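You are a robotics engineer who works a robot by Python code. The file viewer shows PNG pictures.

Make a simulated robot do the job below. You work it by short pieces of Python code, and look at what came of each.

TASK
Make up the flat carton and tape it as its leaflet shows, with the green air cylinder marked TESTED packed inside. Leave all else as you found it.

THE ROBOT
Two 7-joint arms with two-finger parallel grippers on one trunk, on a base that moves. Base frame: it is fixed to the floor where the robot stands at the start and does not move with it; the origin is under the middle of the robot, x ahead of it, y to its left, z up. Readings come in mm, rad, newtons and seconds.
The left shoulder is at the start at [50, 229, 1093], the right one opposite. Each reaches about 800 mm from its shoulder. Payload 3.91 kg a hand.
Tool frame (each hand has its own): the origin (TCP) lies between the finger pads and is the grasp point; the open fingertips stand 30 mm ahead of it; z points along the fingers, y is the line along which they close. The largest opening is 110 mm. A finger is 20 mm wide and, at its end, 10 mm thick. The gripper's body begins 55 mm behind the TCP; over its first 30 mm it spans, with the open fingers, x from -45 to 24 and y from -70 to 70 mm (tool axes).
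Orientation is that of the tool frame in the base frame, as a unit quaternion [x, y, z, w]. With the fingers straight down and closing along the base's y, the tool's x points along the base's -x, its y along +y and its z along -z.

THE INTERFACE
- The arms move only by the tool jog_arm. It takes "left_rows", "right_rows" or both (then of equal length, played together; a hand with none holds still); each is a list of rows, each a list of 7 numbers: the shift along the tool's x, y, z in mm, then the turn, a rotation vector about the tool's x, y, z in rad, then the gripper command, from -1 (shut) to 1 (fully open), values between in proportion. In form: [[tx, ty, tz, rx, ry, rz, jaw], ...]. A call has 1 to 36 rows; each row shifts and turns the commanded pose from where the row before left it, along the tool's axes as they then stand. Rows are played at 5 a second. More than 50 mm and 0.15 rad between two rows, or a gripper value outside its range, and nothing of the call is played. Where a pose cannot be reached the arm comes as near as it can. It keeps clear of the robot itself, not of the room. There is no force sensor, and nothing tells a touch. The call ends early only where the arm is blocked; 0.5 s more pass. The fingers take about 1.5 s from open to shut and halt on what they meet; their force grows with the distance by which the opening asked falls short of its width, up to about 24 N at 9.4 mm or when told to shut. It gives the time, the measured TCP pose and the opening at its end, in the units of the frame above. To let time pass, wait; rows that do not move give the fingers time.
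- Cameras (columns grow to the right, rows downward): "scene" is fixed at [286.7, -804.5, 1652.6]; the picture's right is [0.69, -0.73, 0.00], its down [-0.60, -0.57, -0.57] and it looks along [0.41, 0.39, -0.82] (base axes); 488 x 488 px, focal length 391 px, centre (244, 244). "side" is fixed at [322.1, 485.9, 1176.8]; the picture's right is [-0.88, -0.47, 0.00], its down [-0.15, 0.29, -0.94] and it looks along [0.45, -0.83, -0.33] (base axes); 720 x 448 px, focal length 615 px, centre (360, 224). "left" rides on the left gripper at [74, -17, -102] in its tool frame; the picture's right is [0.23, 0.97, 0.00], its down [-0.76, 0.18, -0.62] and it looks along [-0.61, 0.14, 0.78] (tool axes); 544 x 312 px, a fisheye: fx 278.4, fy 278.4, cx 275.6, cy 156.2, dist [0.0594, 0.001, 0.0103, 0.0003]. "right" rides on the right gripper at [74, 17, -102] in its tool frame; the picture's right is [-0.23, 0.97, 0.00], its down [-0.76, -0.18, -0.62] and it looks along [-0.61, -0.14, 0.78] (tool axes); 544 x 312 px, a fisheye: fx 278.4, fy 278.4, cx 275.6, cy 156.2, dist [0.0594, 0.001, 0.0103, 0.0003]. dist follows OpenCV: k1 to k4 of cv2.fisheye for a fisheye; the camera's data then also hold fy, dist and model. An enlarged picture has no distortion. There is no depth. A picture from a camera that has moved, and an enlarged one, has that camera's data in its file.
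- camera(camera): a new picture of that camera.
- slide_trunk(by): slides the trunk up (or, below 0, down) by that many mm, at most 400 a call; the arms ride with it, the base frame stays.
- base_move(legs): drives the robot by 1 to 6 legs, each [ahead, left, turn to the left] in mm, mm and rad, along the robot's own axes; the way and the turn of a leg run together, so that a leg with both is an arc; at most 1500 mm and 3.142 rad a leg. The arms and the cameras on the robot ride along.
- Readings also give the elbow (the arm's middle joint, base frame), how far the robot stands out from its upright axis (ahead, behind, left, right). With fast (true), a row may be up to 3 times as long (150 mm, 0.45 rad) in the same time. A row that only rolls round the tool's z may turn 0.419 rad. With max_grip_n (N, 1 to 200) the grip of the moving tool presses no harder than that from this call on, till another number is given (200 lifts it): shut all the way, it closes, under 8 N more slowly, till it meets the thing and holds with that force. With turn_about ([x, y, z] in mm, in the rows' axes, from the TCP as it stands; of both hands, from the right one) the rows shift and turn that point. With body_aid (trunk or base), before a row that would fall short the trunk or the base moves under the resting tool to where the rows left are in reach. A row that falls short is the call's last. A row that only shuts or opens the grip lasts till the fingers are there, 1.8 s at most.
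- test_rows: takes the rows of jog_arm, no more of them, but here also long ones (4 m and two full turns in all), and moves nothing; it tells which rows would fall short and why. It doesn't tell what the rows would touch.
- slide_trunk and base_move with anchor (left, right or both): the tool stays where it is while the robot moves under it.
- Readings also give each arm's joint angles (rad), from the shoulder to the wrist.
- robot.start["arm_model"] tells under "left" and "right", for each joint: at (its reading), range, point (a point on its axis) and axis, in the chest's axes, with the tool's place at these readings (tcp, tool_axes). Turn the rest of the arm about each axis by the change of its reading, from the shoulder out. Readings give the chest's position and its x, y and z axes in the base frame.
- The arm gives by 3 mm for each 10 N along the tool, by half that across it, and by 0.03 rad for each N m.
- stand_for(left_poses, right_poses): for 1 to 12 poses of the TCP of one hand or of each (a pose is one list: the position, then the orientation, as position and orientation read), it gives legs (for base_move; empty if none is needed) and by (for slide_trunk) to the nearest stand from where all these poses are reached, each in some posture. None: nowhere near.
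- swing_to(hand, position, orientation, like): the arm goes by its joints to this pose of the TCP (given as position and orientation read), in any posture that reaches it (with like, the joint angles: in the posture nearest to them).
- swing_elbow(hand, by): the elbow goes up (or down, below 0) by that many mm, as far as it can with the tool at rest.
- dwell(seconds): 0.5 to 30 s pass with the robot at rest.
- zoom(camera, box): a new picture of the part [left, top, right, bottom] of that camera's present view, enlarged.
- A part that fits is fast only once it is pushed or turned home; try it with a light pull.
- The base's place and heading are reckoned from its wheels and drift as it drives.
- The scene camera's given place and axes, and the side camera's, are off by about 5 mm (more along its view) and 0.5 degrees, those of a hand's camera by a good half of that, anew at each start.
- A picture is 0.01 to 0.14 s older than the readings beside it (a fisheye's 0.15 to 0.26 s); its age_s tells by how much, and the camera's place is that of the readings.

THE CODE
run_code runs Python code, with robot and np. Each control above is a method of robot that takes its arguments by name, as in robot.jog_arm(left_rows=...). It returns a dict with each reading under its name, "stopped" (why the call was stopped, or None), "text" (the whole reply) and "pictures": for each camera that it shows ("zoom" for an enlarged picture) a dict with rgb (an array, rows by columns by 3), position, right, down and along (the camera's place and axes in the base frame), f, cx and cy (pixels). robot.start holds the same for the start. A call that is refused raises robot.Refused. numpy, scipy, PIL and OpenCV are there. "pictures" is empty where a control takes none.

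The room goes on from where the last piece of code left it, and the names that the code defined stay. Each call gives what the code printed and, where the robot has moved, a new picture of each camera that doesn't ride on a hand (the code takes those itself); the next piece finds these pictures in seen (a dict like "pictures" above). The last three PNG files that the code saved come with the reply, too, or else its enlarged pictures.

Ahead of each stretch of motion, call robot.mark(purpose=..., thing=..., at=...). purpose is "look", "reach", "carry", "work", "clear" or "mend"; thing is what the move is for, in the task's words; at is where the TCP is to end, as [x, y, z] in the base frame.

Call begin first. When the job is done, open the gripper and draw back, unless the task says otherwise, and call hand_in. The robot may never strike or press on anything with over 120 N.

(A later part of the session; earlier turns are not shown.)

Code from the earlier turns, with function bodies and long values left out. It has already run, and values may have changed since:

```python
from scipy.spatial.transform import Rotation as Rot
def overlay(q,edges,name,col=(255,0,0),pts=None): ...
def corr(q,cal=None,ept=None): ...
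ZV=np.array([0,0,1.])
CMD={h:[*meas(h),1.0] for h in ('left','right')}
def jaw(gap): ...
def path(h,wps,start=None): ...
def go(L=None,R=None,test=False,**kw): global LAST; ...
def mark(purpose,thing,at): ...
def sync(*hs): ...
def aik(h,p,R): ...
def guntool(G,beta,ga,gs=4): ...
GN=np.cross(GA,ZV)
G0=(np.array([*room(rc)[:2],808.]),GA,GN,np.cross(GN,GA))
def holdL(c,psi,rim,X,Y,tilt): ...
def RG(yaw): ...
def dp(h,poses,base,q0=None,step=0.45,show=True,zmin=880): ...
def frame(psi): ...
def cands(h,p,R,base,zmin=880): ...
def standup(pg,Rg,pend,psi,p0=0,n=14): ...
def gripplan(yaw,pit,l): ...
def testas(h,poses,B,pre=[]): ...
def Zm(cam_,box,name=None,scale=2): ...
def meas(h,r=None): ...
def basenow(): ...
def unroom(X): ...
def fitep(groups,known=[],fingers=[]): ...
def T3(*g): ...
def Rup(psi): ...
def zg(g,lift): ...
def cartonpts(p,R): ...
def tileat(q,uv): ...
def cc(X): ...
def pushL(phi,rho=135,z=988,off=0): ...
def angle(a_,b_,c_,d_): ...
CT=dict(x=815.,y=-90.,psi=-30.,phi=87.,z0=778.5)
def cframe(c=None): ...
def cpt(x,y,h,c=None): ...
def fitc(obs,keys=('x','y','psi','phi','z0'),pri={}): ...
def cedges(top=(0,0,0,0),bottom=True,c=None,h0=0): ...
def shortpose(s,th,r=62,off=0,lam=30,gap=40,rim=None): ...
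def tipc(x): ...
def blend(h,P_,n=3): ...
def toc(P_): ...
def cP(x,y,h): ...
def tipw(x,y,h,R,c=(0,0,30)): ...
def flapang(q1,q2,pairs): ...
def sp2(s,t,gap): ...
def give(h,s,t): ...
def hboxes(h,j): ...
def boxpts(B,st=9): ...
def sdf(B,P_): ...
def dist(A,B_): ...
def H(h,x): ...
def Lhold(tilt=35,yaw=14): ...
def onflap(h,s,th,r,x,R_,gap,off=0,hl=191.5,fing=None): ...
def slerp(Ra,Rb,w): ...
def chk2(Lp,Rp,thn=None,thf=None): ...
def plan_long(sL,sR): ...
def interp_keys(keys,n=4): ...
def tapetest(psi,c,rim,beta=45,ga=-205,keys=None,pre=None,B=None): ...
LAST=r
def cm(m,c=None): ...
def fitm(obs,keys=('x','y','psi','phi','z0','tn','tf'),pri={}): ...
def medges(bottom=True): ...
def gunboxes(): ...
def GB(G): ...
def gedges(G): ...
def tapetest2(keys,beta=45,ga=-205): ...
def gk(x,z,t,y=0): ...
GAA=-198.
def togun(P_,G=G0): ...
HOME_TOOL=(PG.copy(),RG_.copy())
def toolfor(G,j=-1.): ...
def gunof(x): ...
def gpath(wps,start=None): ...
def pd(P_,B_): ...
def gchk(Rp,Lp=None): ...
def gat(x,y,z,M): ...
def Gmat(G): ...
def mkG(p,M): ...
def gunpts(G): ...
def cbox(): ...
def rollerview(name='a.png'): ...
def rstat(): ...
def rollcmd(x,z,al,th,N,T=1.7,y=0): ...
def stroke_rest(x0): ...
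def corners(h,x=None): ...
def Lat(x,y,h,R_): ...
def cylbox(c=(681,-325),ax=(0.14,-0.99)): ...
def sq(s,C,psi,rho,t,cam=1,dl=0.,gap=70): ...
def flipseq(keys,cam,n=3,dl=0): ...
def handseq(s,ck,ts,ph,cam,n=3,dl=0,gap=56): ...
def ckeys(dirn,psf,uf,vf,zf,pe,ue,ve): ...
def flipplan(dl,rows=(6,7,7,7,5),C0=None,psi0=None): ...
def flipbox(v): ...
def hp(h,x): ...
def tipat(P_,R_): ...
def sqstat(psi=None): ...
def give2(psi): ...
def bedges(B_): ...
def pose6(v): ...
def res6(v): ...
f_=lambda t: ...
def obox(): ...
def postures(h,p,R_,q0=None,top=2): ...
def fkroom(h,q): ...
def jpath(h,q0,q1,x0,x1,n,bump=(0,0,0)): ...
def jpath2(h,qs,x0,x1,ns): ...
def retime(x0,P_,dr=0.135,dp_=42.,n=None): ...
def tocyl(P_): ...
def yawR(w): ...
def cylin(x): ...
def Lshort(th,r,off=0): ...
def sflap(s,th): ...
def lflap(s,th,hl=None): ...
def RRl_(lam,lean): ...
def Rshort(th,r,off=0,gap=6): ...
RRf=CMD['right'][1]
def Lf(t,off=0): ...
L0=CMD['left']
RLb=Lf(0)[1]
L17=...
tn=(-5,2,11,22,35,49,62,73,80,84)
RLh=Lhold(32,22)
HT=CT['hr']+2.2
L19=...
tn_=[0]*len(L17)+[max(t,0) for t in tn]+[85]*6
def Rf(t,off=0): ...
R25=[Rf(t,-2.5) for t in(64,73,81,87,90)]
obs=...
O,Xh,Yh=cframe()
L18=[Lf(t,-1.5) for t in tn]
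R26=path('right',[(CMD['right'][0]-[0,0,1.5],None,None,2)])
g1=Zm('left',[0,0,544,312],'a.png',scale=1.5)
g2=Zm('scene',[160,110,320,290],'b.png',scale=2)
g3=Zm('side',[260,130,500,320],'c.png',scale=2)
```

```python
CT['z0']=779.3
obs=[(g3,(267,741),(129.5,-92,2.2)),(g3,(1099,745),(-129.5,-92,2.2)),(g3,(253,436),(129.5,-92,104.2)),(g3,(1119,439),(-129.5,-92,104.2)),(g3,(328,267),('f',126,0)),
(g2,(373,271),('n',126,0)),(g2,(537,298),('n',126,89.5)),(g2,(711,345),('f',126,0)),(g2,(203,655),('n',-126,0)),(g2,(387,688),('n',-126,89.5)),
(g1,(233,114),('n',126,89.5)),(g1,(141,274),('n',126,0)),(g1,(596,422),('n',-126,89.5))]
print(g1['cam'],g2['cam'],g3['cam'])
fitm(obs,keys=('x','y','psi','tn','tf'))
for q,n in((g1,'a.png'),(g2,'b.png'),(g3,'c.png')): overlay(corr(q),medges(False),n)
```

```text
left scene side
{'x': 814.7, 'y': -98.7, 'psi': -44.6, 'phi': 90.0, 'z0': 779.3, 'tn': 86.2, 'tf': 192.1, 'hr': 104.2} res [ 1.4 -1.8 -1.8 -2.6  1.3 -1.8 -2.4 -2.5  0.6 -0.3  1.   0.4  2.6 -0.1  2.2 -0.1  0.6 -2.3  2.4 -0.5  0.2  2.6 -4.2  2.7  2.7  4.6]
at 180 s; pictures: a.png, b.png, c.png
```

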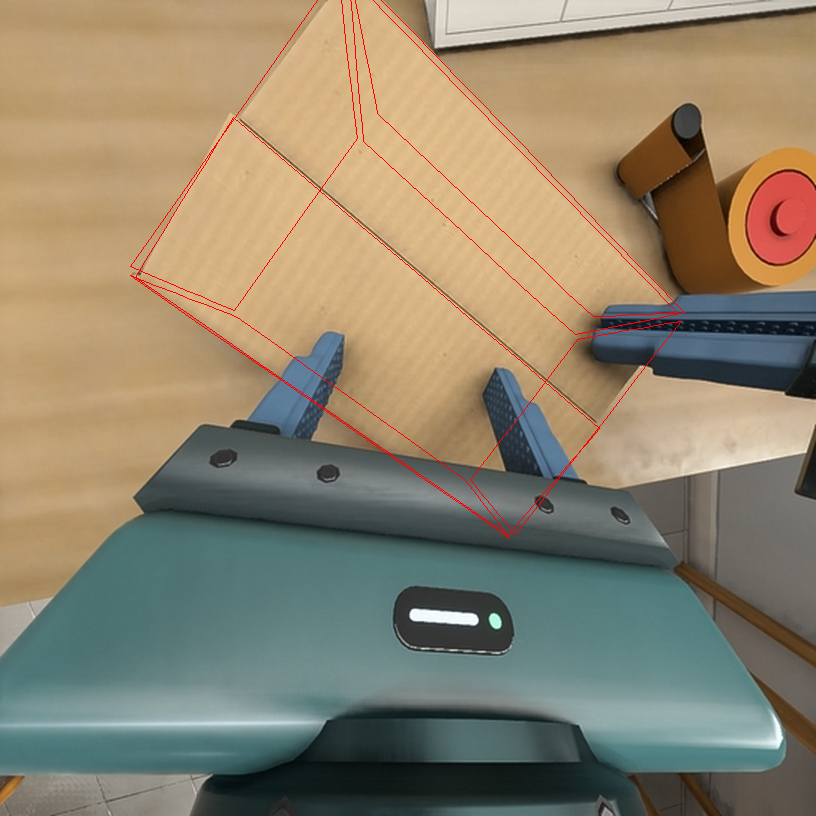

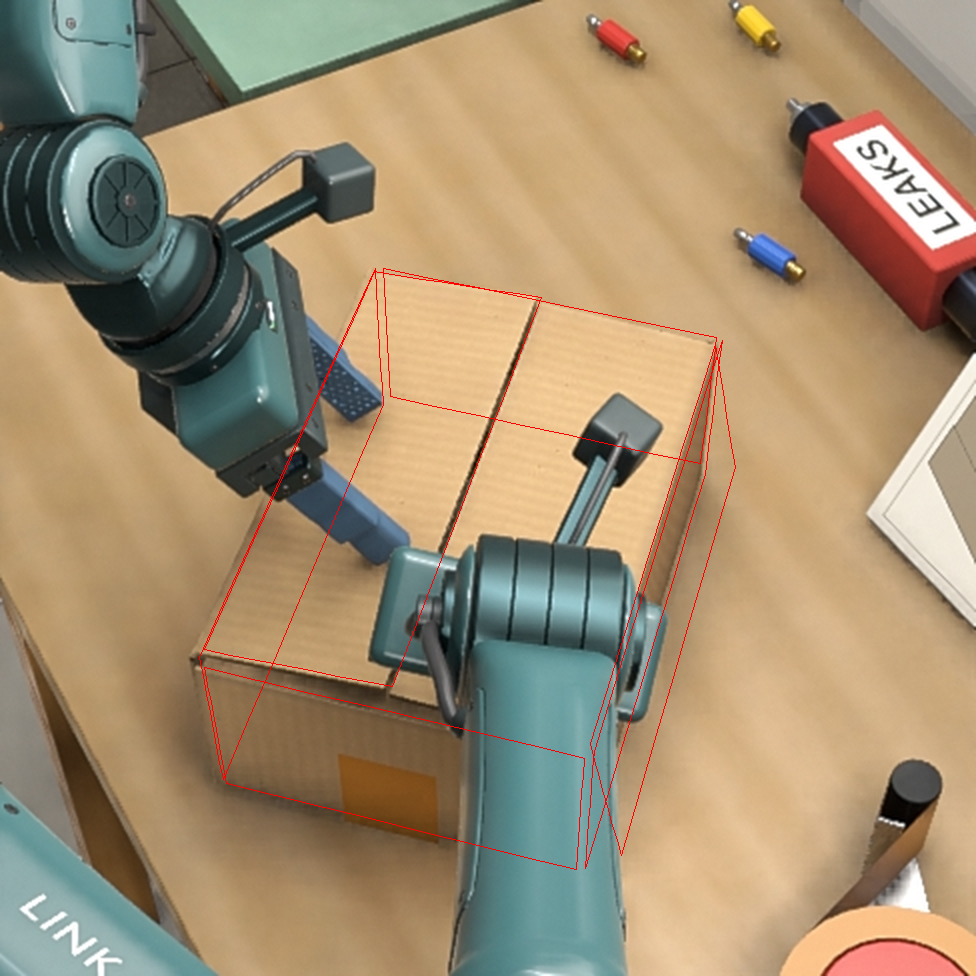

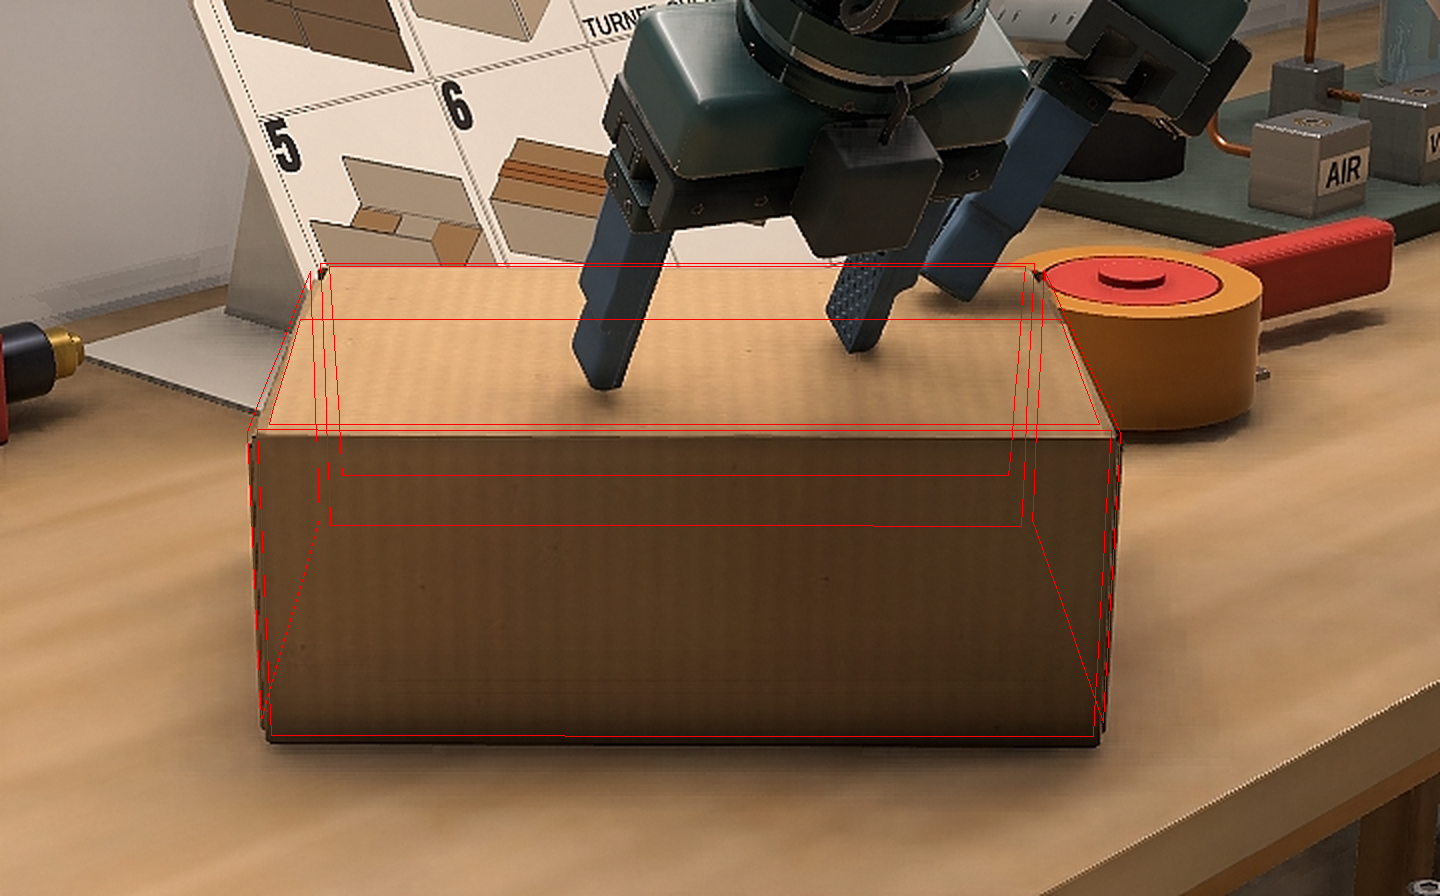

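```python
CT['tf']=90.
O,Xh,Yh=cframe(); print(O,Xh,Yh)
print('L corners',corners('left'),'cmd',corners('left',CMD['left']))
print('R tip',tipc(meas('right')),tipc(CMD['right']), corners('right'))
RLh=Lhold(32,22)
for (x,y,h) in[(-8,10,HT+5.3+5),(-8,10,HT+5.3-3)]:
    xx=(tipw(x,y,h,RLh),RLh,jaw(80)); print(corners('left',xx), 'L-R',dist(H('left',xx),H('right',CMD['right'])),dist(H('right',CMD['right']),H('left',xx)))
print(np.degrees(Rot.from_matrix(RLh@CMD['left'][1].T).as_rotvec()))
print(LAST['text'])
```

```text
[814.7 -98.7   0. ] [0.7 0.7 0. ] [ 0.7 -0.7  0. ]
L corners [[-56.2 -28.2 110.1]
 [ 24.7 -67.6 110. ]] cmd [[-55.9 -26.  109.4]
 [ 24.9 -65.6 109.4]]
R tip [-88.4  38.6 113.8] [-87.5  37.7 109.4] [[-95.8  45.5 107. ]
 [-97.5  31.9 109.5]]
[[-52.9  19.  111.4]
 [ 30.5 -14.7 111.4]] L-R (np.float64(23.431353360663824), 2) (np.float64(23.424783040609938), 0)
[[-52.9  19.  103.4]
 [ 30.5 -14.7 103.4]] L-R (np.float64(23.620646948248243), 2) (np.float64(23.42213896764126), 0)
[-0.1 -0.2 -4.1]
clock: 180.5
left_position: [705.8, -293.4, 920.1]
left_orientation: [0.915, -0.296, 0.261, 0.085]
left_finger_gap: 80.0
left_joint angles: [1.953, -0.122, -2.262, 2.089, -2.236, 0.976, 2.187]
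left_elbow: [755.7, -76.1, 1298.7]
right_position: [677.3, -421.8, 917.4]
right_orientation: [0.914, 0.265, 0.256, -0.172]
right_finger_gap: 5.0
right_joint angles: [1.342, 1.253, -1.801, 2.232, -1.791, 0.649, 0.108]
right_elbow: [386.4, -687.0, 1166.1]
left joints allow a turn about the tool's z of: [1.047, -1.745]
right joints allow a turn about the tool's z of: [2.793, -3.142]
trunk travel left (down, up): [-419.0, 84.0]
robot x, y, heading: [380.2, -146.4, -0.29]
stands out: [419.0, 295.0, 295.0, 581.0]
chest position: [380.2, -144.8, 1198.1]
chest axes: [[0.9566, -0.2913, 0.0006], [0.2913, 0.9566, 0.0], [-0.0005, 0.0002, 1.0]]
at 180 s; pictures: none, as the robot has not moved
```

```python
p0,RLh,j0=CMD['left']
d=lambda x,y,z:p0+x*Xh+y*Yh+z*ZV
Lp=path('left',[(d(2.5,28,.6),None,None,2),(d(3.5,40,.4),None,None,1),(d(3.5,41.5,-6.3),None,None,2)])
mark('work','long flaps of the carton',Lp[-1][0])
go(Lp,None)
print(corners('left'),tipc(meas('right')))
g1=Zm('left',[120,0,432,312],'a.png',scale=2); g2=Zm('scene',[170,150,330,310],'b.png',scale=2); g3=Zm('side',[200,130,560,354],'c.png',scale=2)
for q,n in((g1,'a.png'),(g2,'b.png'),(g3,'c.png')): overlay(corr(q),medges(False),n)
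```

```text
left at [ 795.3 -101.7  916. ] off [-1.   0.2  2.8] rot [ 0.1 -0.3  0.3] gap 80.5 q [1.852, -0.117, -2.211, 1.913, -2.178, 0.99, 2.009]
right at [ 772.7 -203.5  916.5] off [-1.   0.3  3.5] rot [-0.  -0.3 -0.2] gap 4.9 q [1.335, 1.248, -1.806, 2.229, -1.794, 0.646, 0.108]
t 181.9 chest [ 406.9  -25.9 1199.7]
[[-52.7  14.8 105.8]
 [ 27.9 -25.2 106.1]] [-88.   36.9 112.8]
at 182 s; pictures: scene, side, a.png, b.png, c.png
```

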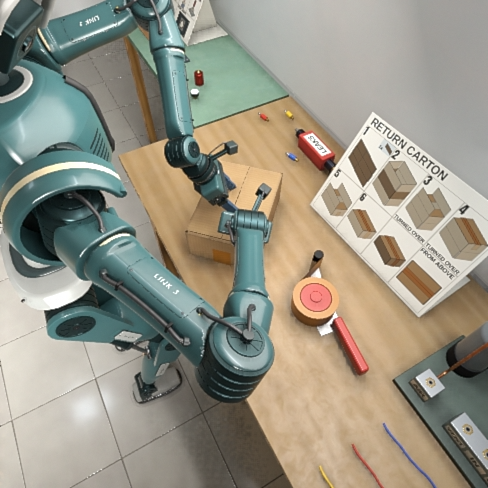

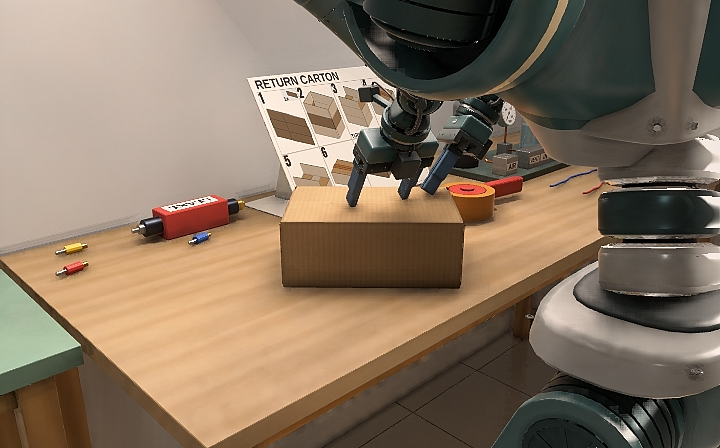

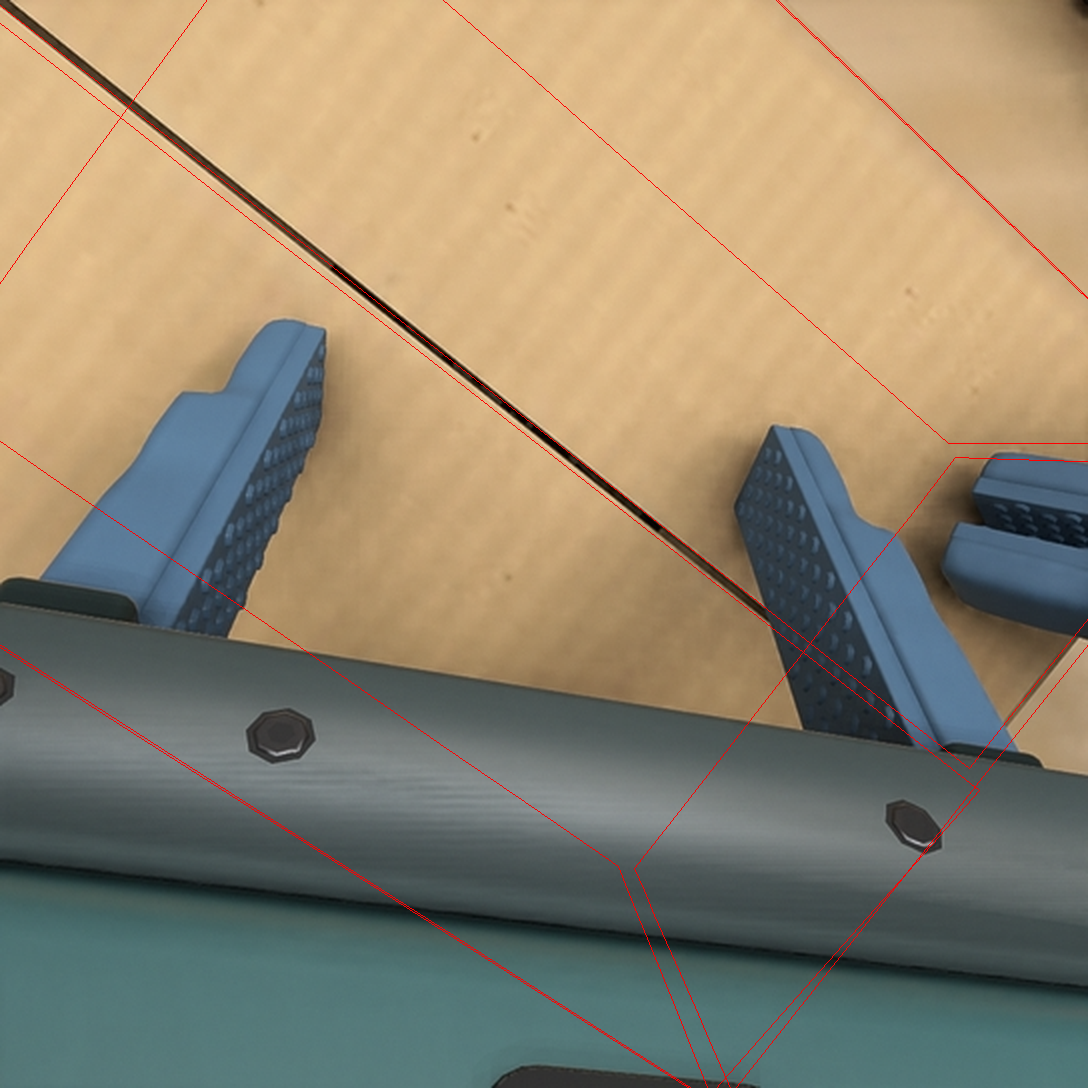

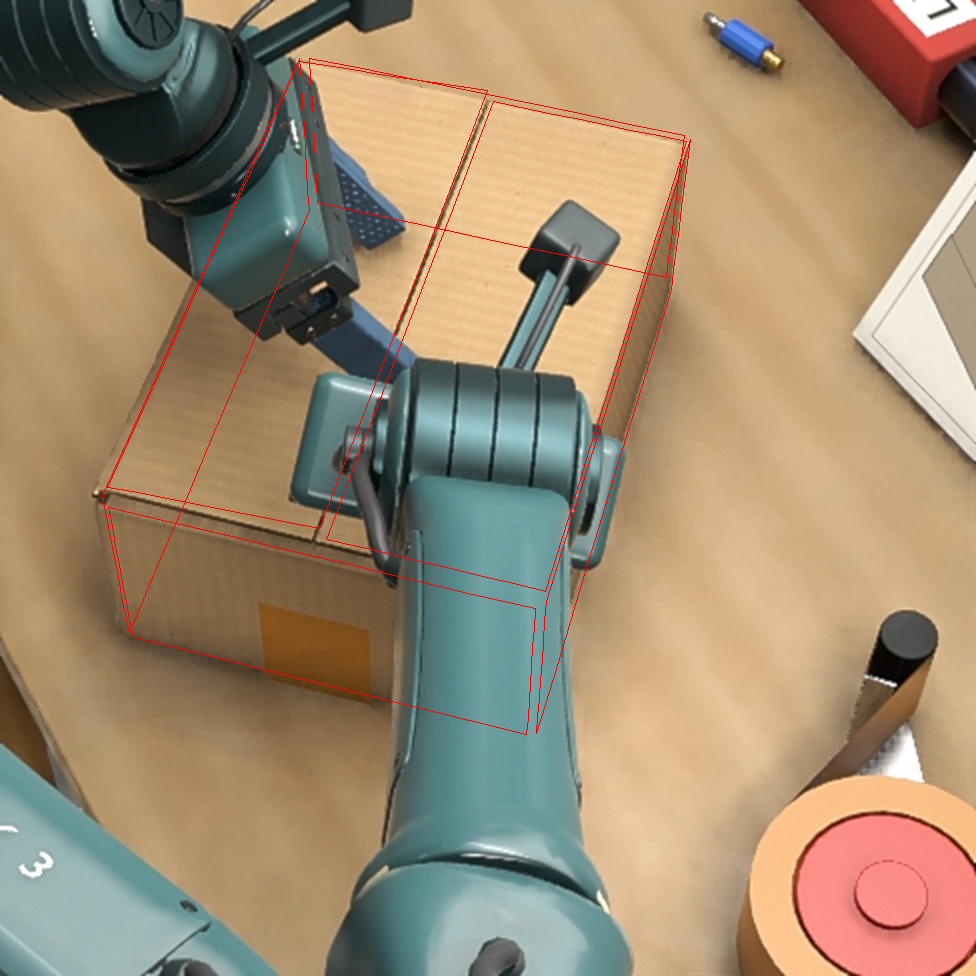

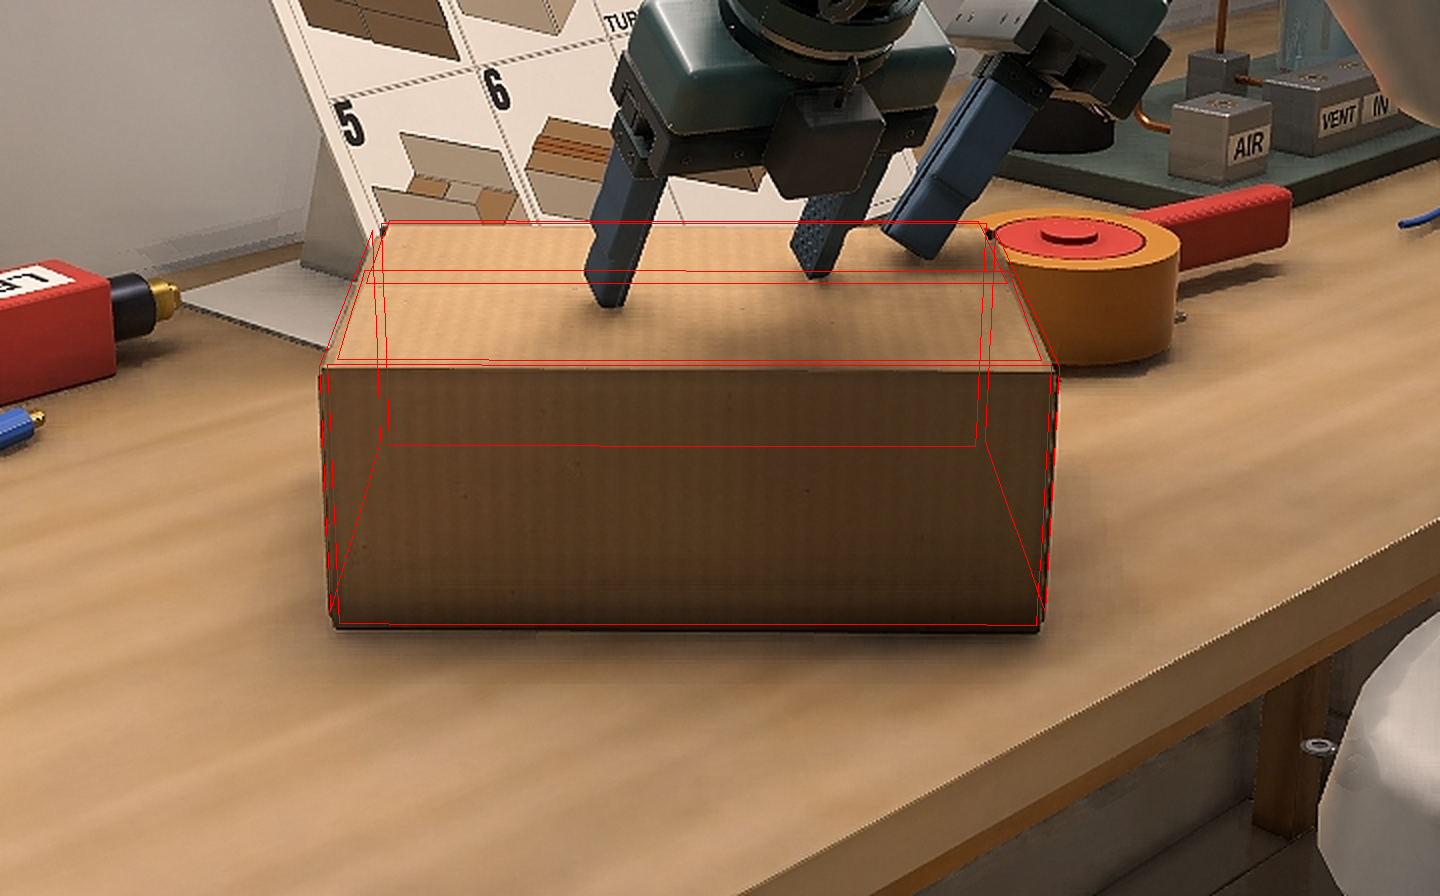

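```python
CT['tn']=90.
g1=Zm('left',[60,0,480,2],'a.png',scale=2); g2=Zm('scene',[175,145,295,265],'b.png',scale=2); g3=Zm('right',[60,0,480,2],'c.png',scale=2)
for q,n in((g1,'a.png'),(g2,'b.png'),(g3,'c.png')): overlay(corr(q),medges(False),n)
print(g1['rgb'].shape,g1.get('scale'))
```

```text
(544, 544, 3) 2
at 182 s; pictures: a.png, b.png, c.png
```

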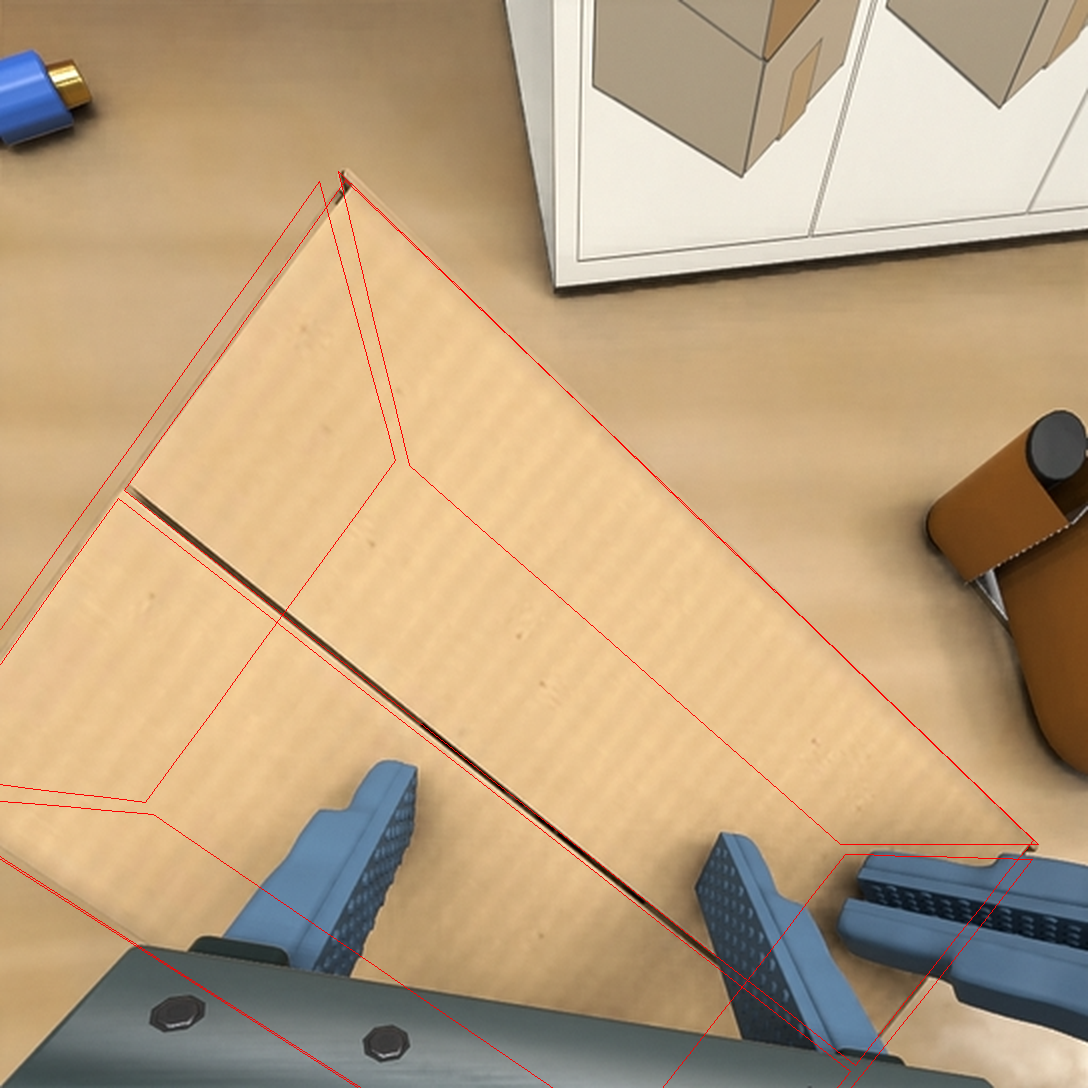

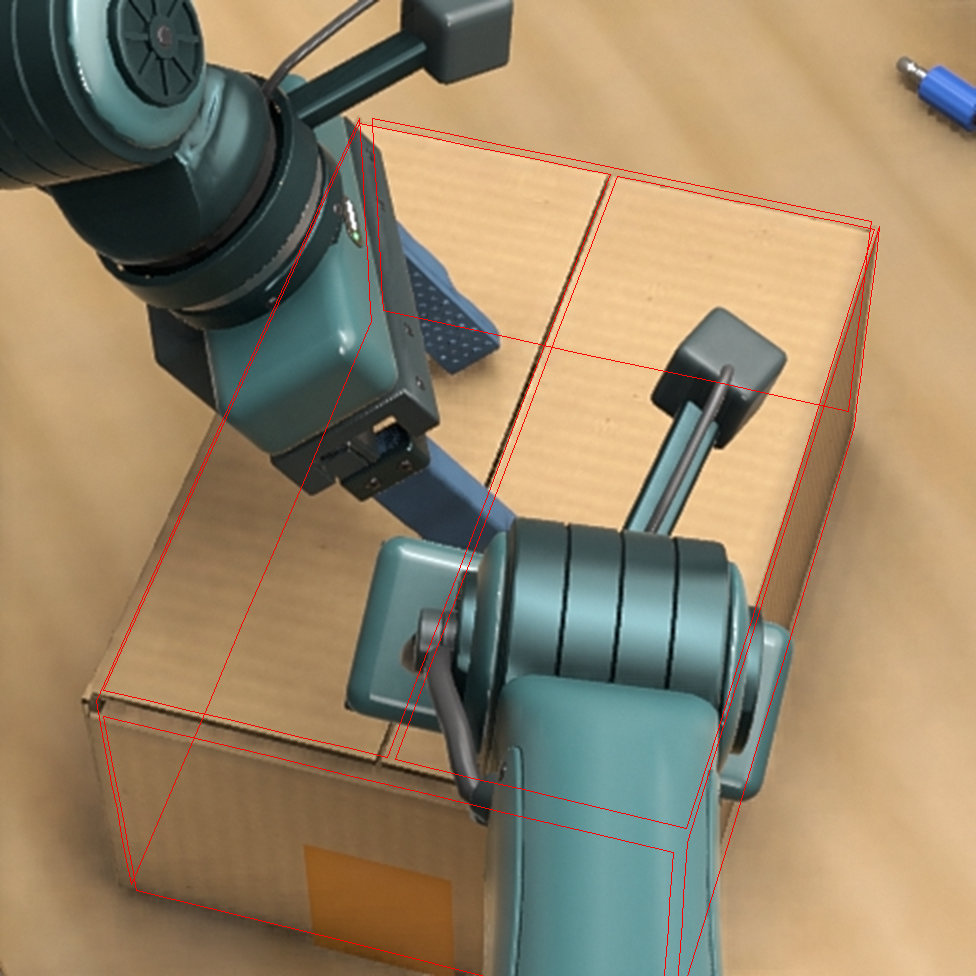

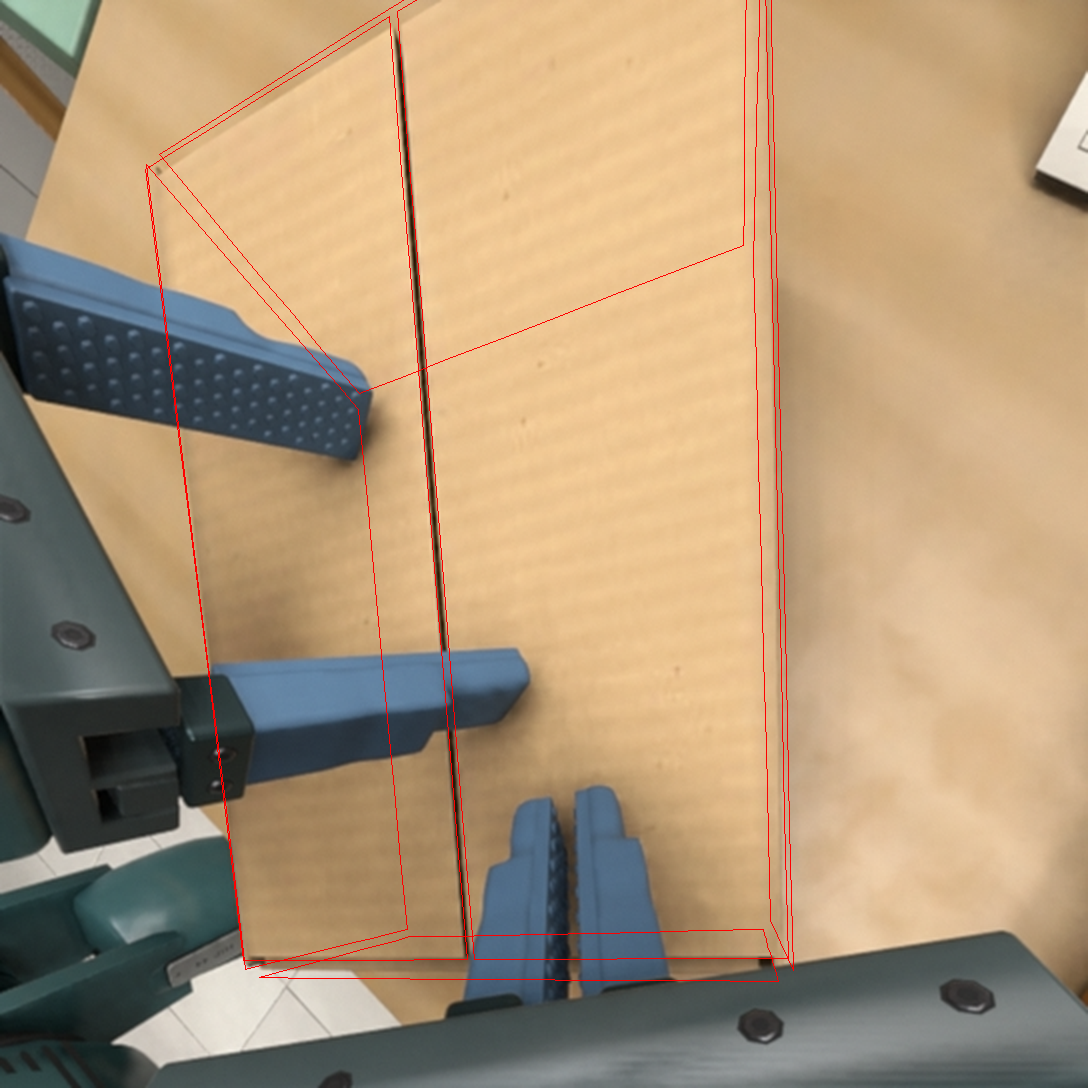

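```python
obs=[(g1,(130,490),(126,0,105.7)),(g1,(345,171),(129.5,92,104.2)),(g1,(1036,846),(-129.5,92,104.2)),
(g3,(396,28),(126,0,105.7)),(g3,(466,957),(-126,0,105.7)),(g3,(245,965),(-129.5,-92,104.2)),(g3,(153,167),(129.5,-92,104.2)),
(g2,(609,178),(126,0,105.7)),(g2,(379,763),(-126,0,105.7))]
fitm(obs,keys=('x','y','psi')); O,Xh,Yh=cframe(); print(corners('left'))
gq=Zm('scene',[265,235,405,375],'a.png',scale=2); overlay(corr(gq),gedges(G0),'a.png')
gq2=Zm('side',[420,150,560,238],'b.png',scale=2); overlay(corr(gq2),gedges(G0),'b.png')
print(G0, gunof(HOME_TOOL), HOME_TOOL)
pg,Rg=guntool(G0,45,GAA,8.5); print(pg,GN)
```

```text
{'x': 813.7, 'y': -99.6, 'psi': -44.9, 'phi': 90.0, 'z0': 779.3, 'tn': 90.0, 'tf': 90.0, 'hr': 104.2} res [-0.7  2.3  0.8  2.   2.   1.8 -0.1 -4.7  0.8  2.2 -0.4  2.8 -2.9 -0.6  2.   0.3  2.3 -0.5]
[[-51.2  15.3 105.8]
 [ 29.1 -25.2 106.1]]
(array([ 934.4, -315.9,  808. ]), array([0.2, 1. , 0. ]), array([ 1. , -0.2,  0. ]), array([-0.,  0.,  1.])) (array([ 933.3, -315.7,  808. ]), array([0.2, 1. , 0. ]), array([ 1. , -0.2,  0. ]), array([0., 0., 1.])) (array([ 869.1, -505.6,  817.8]), array([[ 0.1,  1. ,  0.1],
       [ 0.7, -0.2,  0.7],
       [ 0.7,  0. , -0.7]]))
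[ 866.8 -505.6  816.5] [ 1.  -0.2  0. ]
at 182 s; pictures: a.png, b.png
```

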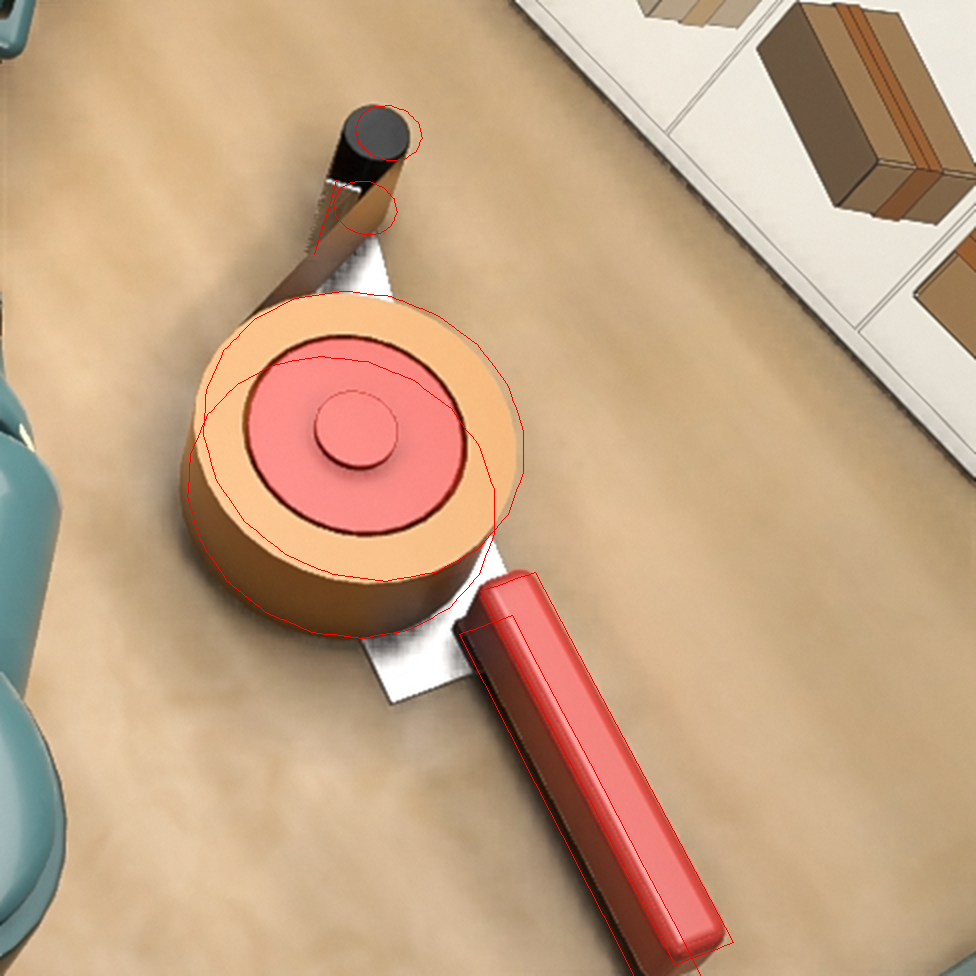

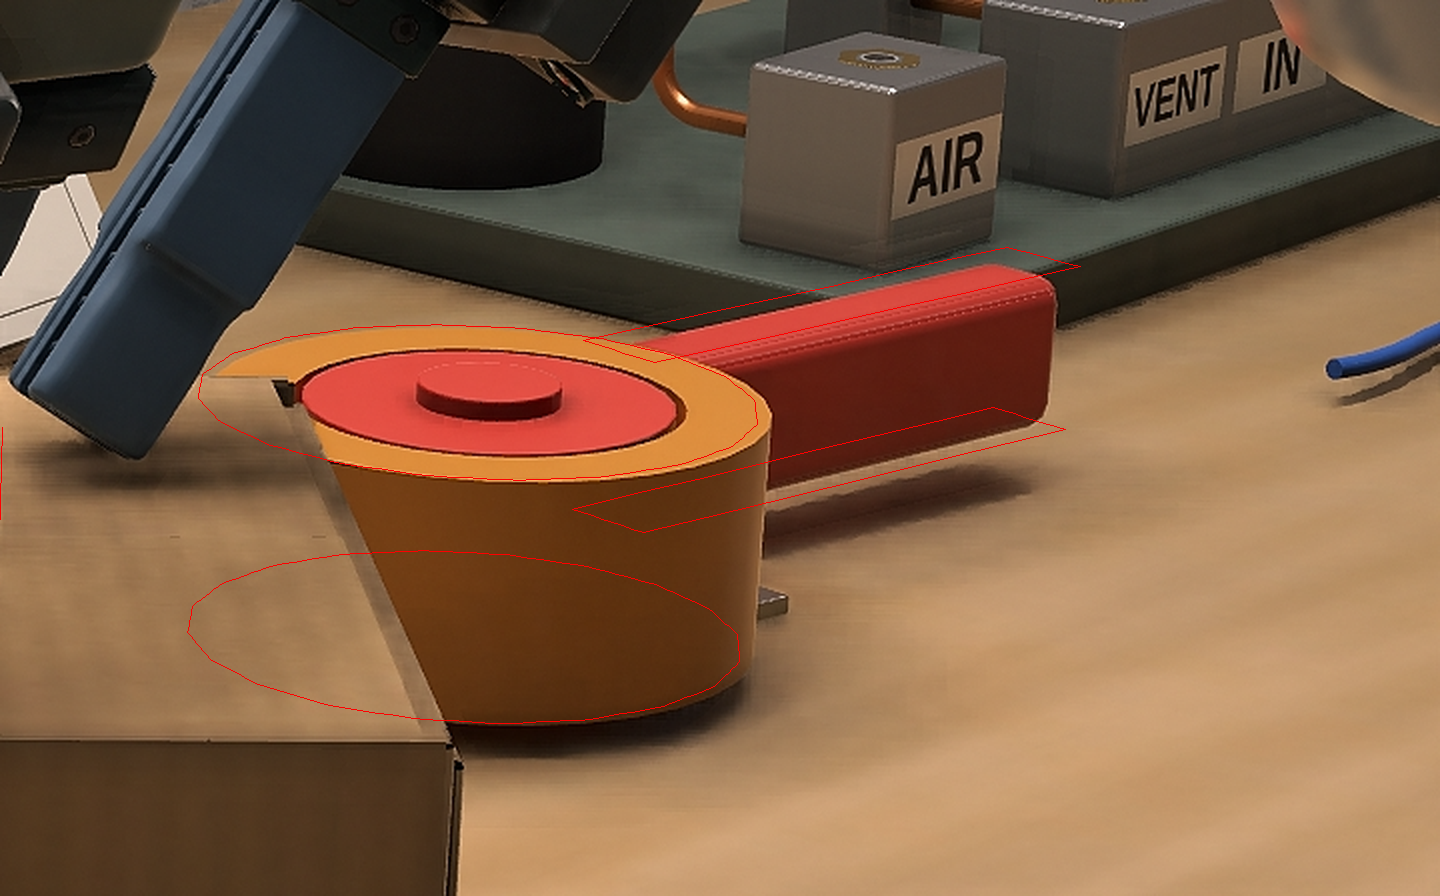

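```python
pg,Rg=guntool(G0,45,GAA,8.5)
pr,Rr,jr=CMD['right']
print(np.degrees(Rot.from_matrix(Rg@Rr.T).magnitude()))
pre=pg-45*Rg[:,2]+[0,0,35]
Rp=path('right',[(pr+[-2,-16,26],slerp(Rr,Rg,.08),jaw(15),1),(np.array([790,-295,965.]),slerp(Rr,Rg,.4),jaw(45),3),(np.array([835,-460,945.]),slerp(Rr,Rg,.9),jaw(56),5),(pre,Rg,jaw(46),3)])
Lp=path('left',[(CMD['left'][0]-[0,0,1.0],None,None,2)])
go(Lp,Rp,test=True)
GP=gunpts(G0)
for x in Rp: print(x[0],'R-L %.0f'%dist(H('left',CMD['left']),H('right',x))[0],'carton %.0f'%dist(H('right',x),cbox())[0],'gun %.0f'%pd(GP,H('right',x)),'umax %.0f'%hp('right',x)[:,0].max())
```

```text
30.871399234343183
left_rows 12 max step 0.5 0.0
right_rows 12 max step 36.7 0.057
every row is in reach
[ 771.8 -219.8  939. ] R-L 33 carton 20 gun 145 umax 840
[ 774.9 -241.4  952.1] R-L 52 carton 33 gun 148 umax 840
[ 782.1 -267.2  961.4] R-L 75 carton 45 gun 135 umax 844
[ 790. -295.  965.] R-L 99 carton 56 gun 119 umax 851
[ 797.8 -325.6  964.1] R-L 130 carton 69 gun 105 umax 860
[ 806.7 -359.6  961.4] R-L 165 carton 89 gun 97 umax 870
[ 816.1 -394.9  957.1] R-L 200 carton 115 gun 99 umax 880
[ 825.7 -429.1  951.6] R-L 235 carton 144 gun 92 umax 890
[ 835. -460.  945.] R-L 266 carton 173 gun 84 umax 900
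[ 844.  -487.6  931.8] R-L 295 carton 199 gun 73 umax 909
[ 852.9 -513.2  909.6] R-L 323 carton 224 gun 56 umax 918
[ 861.8 -537.   883.3] R-L 349 carton 250 gun 31 umax 927
at 182 s; pictures: scene, side
```

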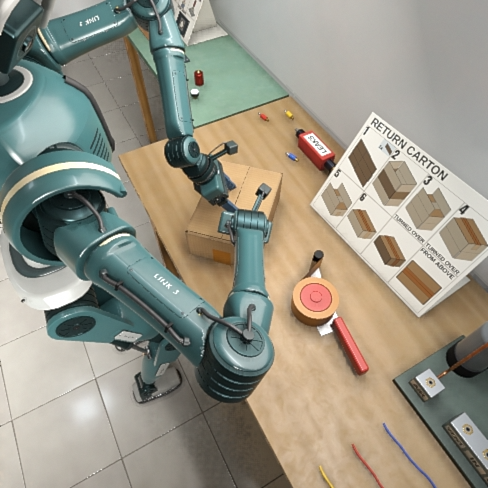

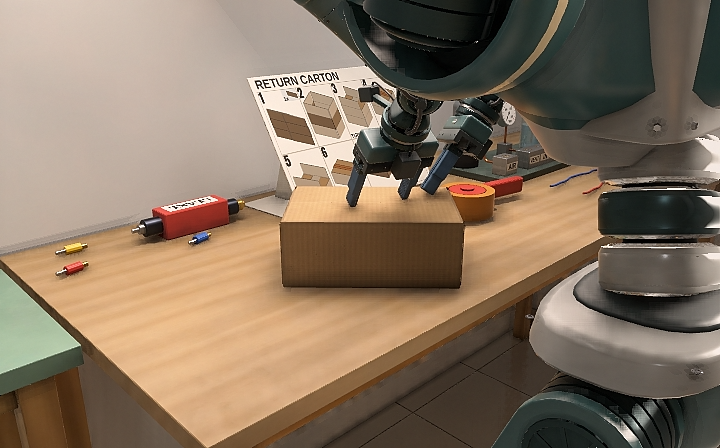

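```python
mark('reach','tape gun',pg)
go(Lp,Rp)
print(corners('left'))
g1=Zm('right',[60,0,480,2],'a.png',scale=2); overlay(corr(g1),gedges(G0),'a.png')
g2=Zm('left',[60,0,480,2],'b.png',scale=2); overlay(corr(g2),medges(False),'b.png')
```

```text
left at [ 795.4 -101.6  915.7] off [-1.   0.4  3.5] rot [-0.  -0.3  0.1] gap 80.4 q [1.852, -0.112, -2.211, 1.915, -2.182, 0.986, 2.009]
right at [ 858.5 -534.4  884.1] off [-3.3  2.6  0.8] rot [ 0.2 -0.1  0.1] gap 46.0 q [1.187, 1.112, -1.714, 0.681, -0.541, 1.477, -2.098]
t 184.8 chest [ 405.6  -24.8 1199.4]
[[-51.2  15.2 105.6]
 [ 29.2 -25.  105.7]]
at 185 s; pictures: scene, side, a.png, b.png
```

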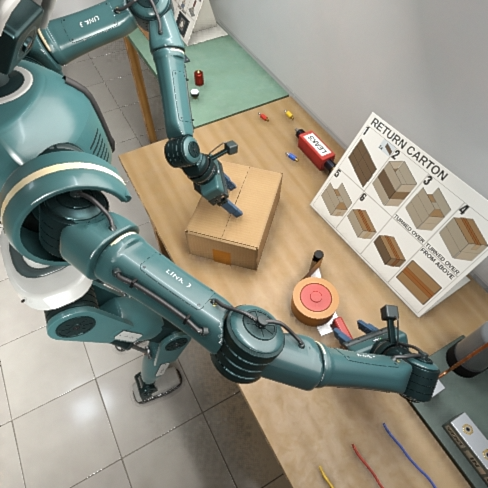

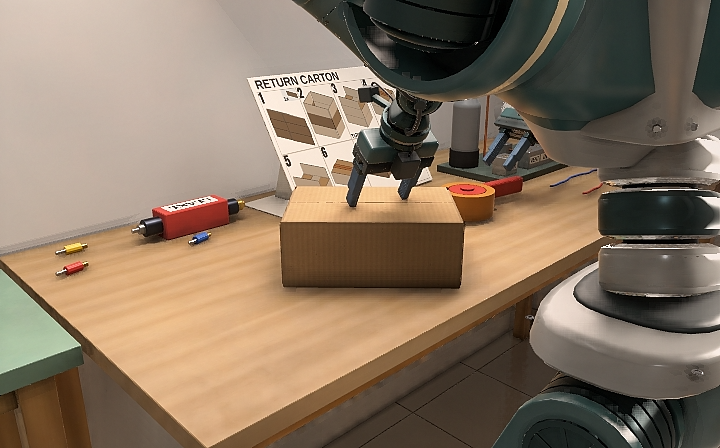

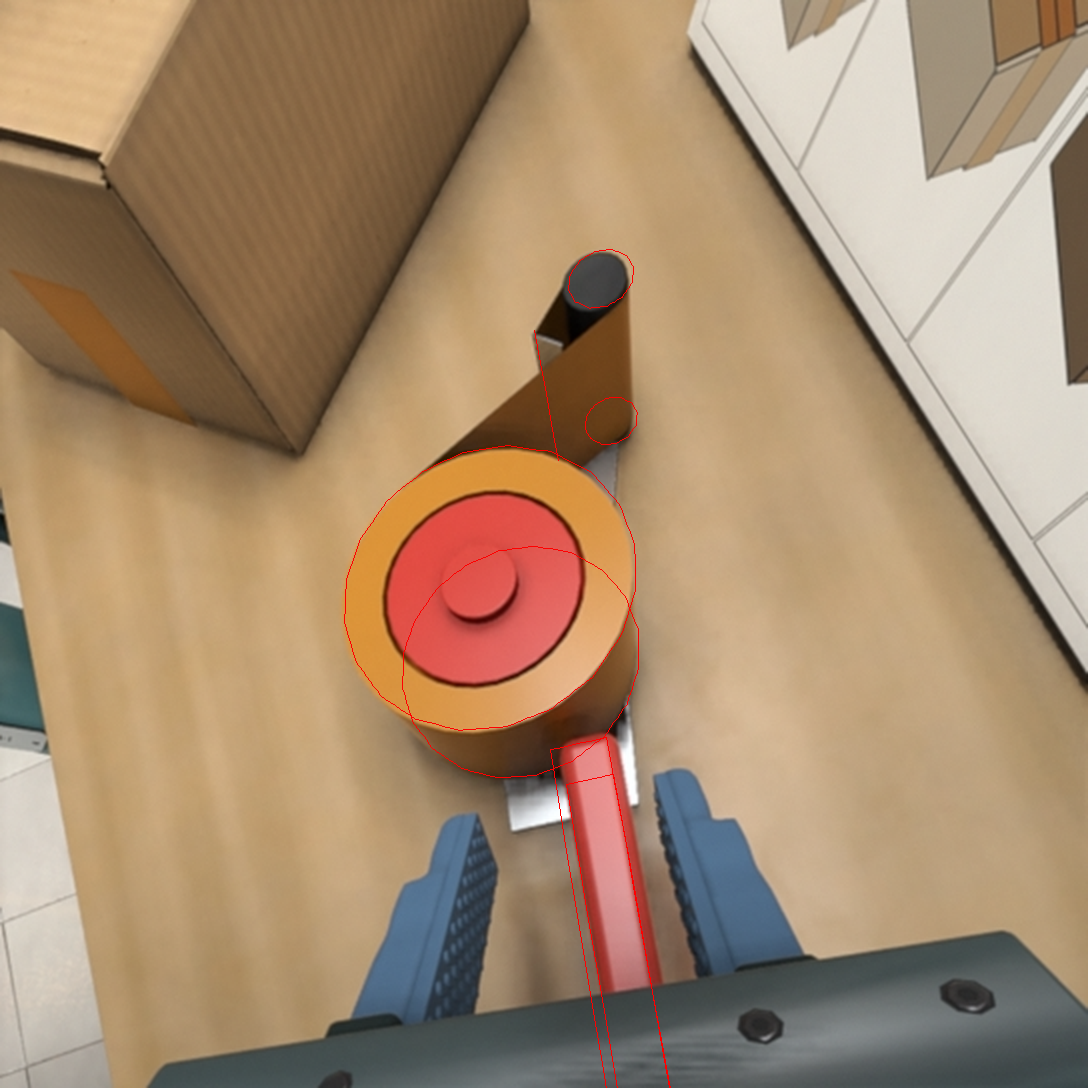

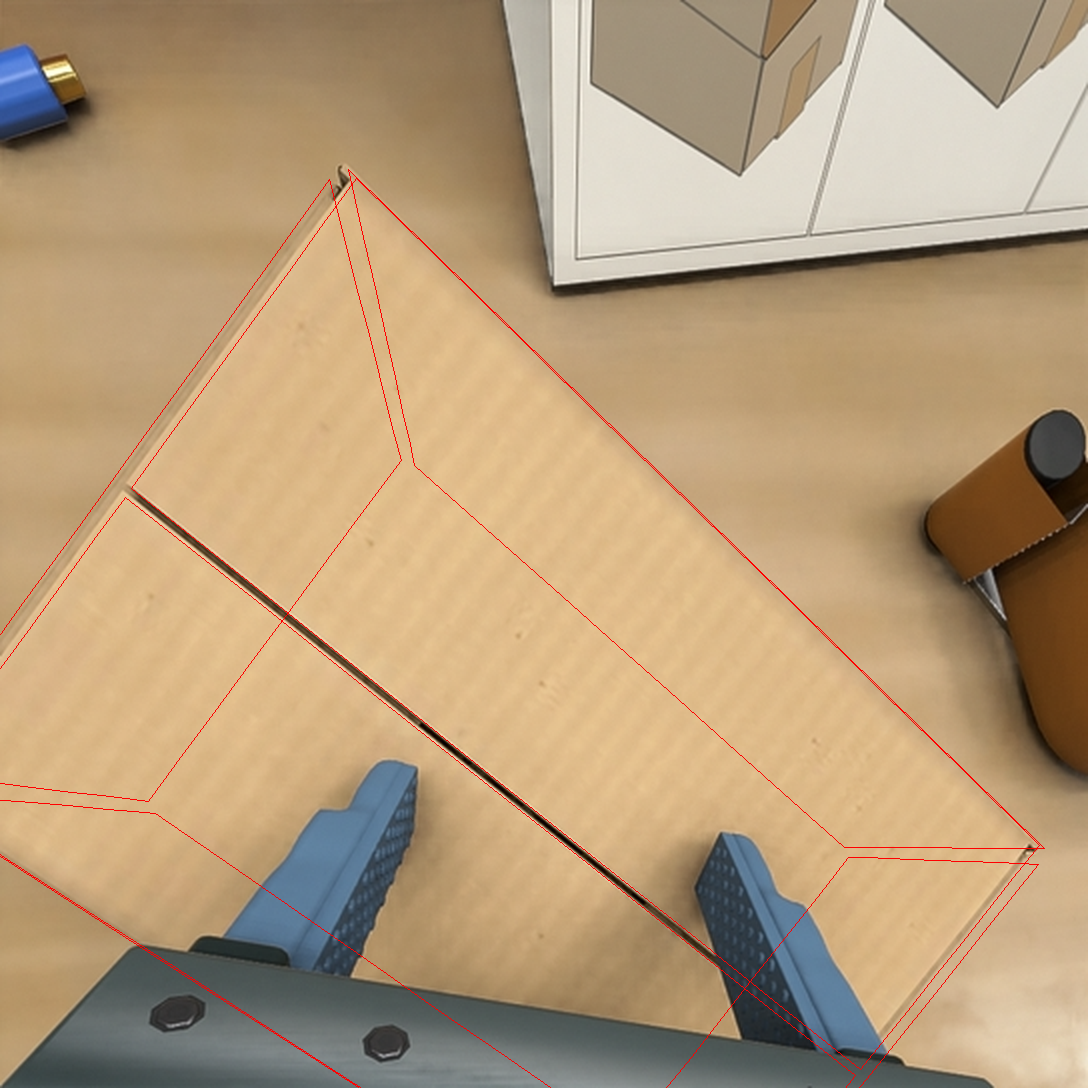

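```python
sync('right')
tg=pg+2.0*GN+[0,0,.6]
Rp=path('right',[(tg-14*Rg[:,2]+[0,0,12],Rg,jaw(44),2),(tg,Rg,jaw(40),2)])+[(tg,Rg,-1.)]
go(None,Rp)
print(meas('right')[0],HOME_TOOL[0])
g1=rollerview('a.png')
g2=Zm('right',[60,0,480,2],'b.png',scale=2); overlay(corr(g2),gedges(gunof(meas('right'))),'b.png')
```

```text
left at [ 795.4 -101.6  915.7] off [-1.   0.4  3.5] rot [-0.  -0.3  0.1] gap 80.4 q [1.852, -0.112, -2.211, 1.915, -2.182, 0.986, 2.011]
right at [ 867.9 -508.7  817. ] off [-0.9 -2.8 -0.1] rot [-0.3  0.3 -0.2] gap 21.7 q [1.038, 0.956, -1.679, 0.527, -0.492, 1.414, -2.173]
t 186.8 chest [ 405.6  -24.9 1199.4]
[ 867.9 -508.7  817. ] [ 869.1 -505.6  817.8]
at 187 s; pictures: scene, side, a.png, b.png
```

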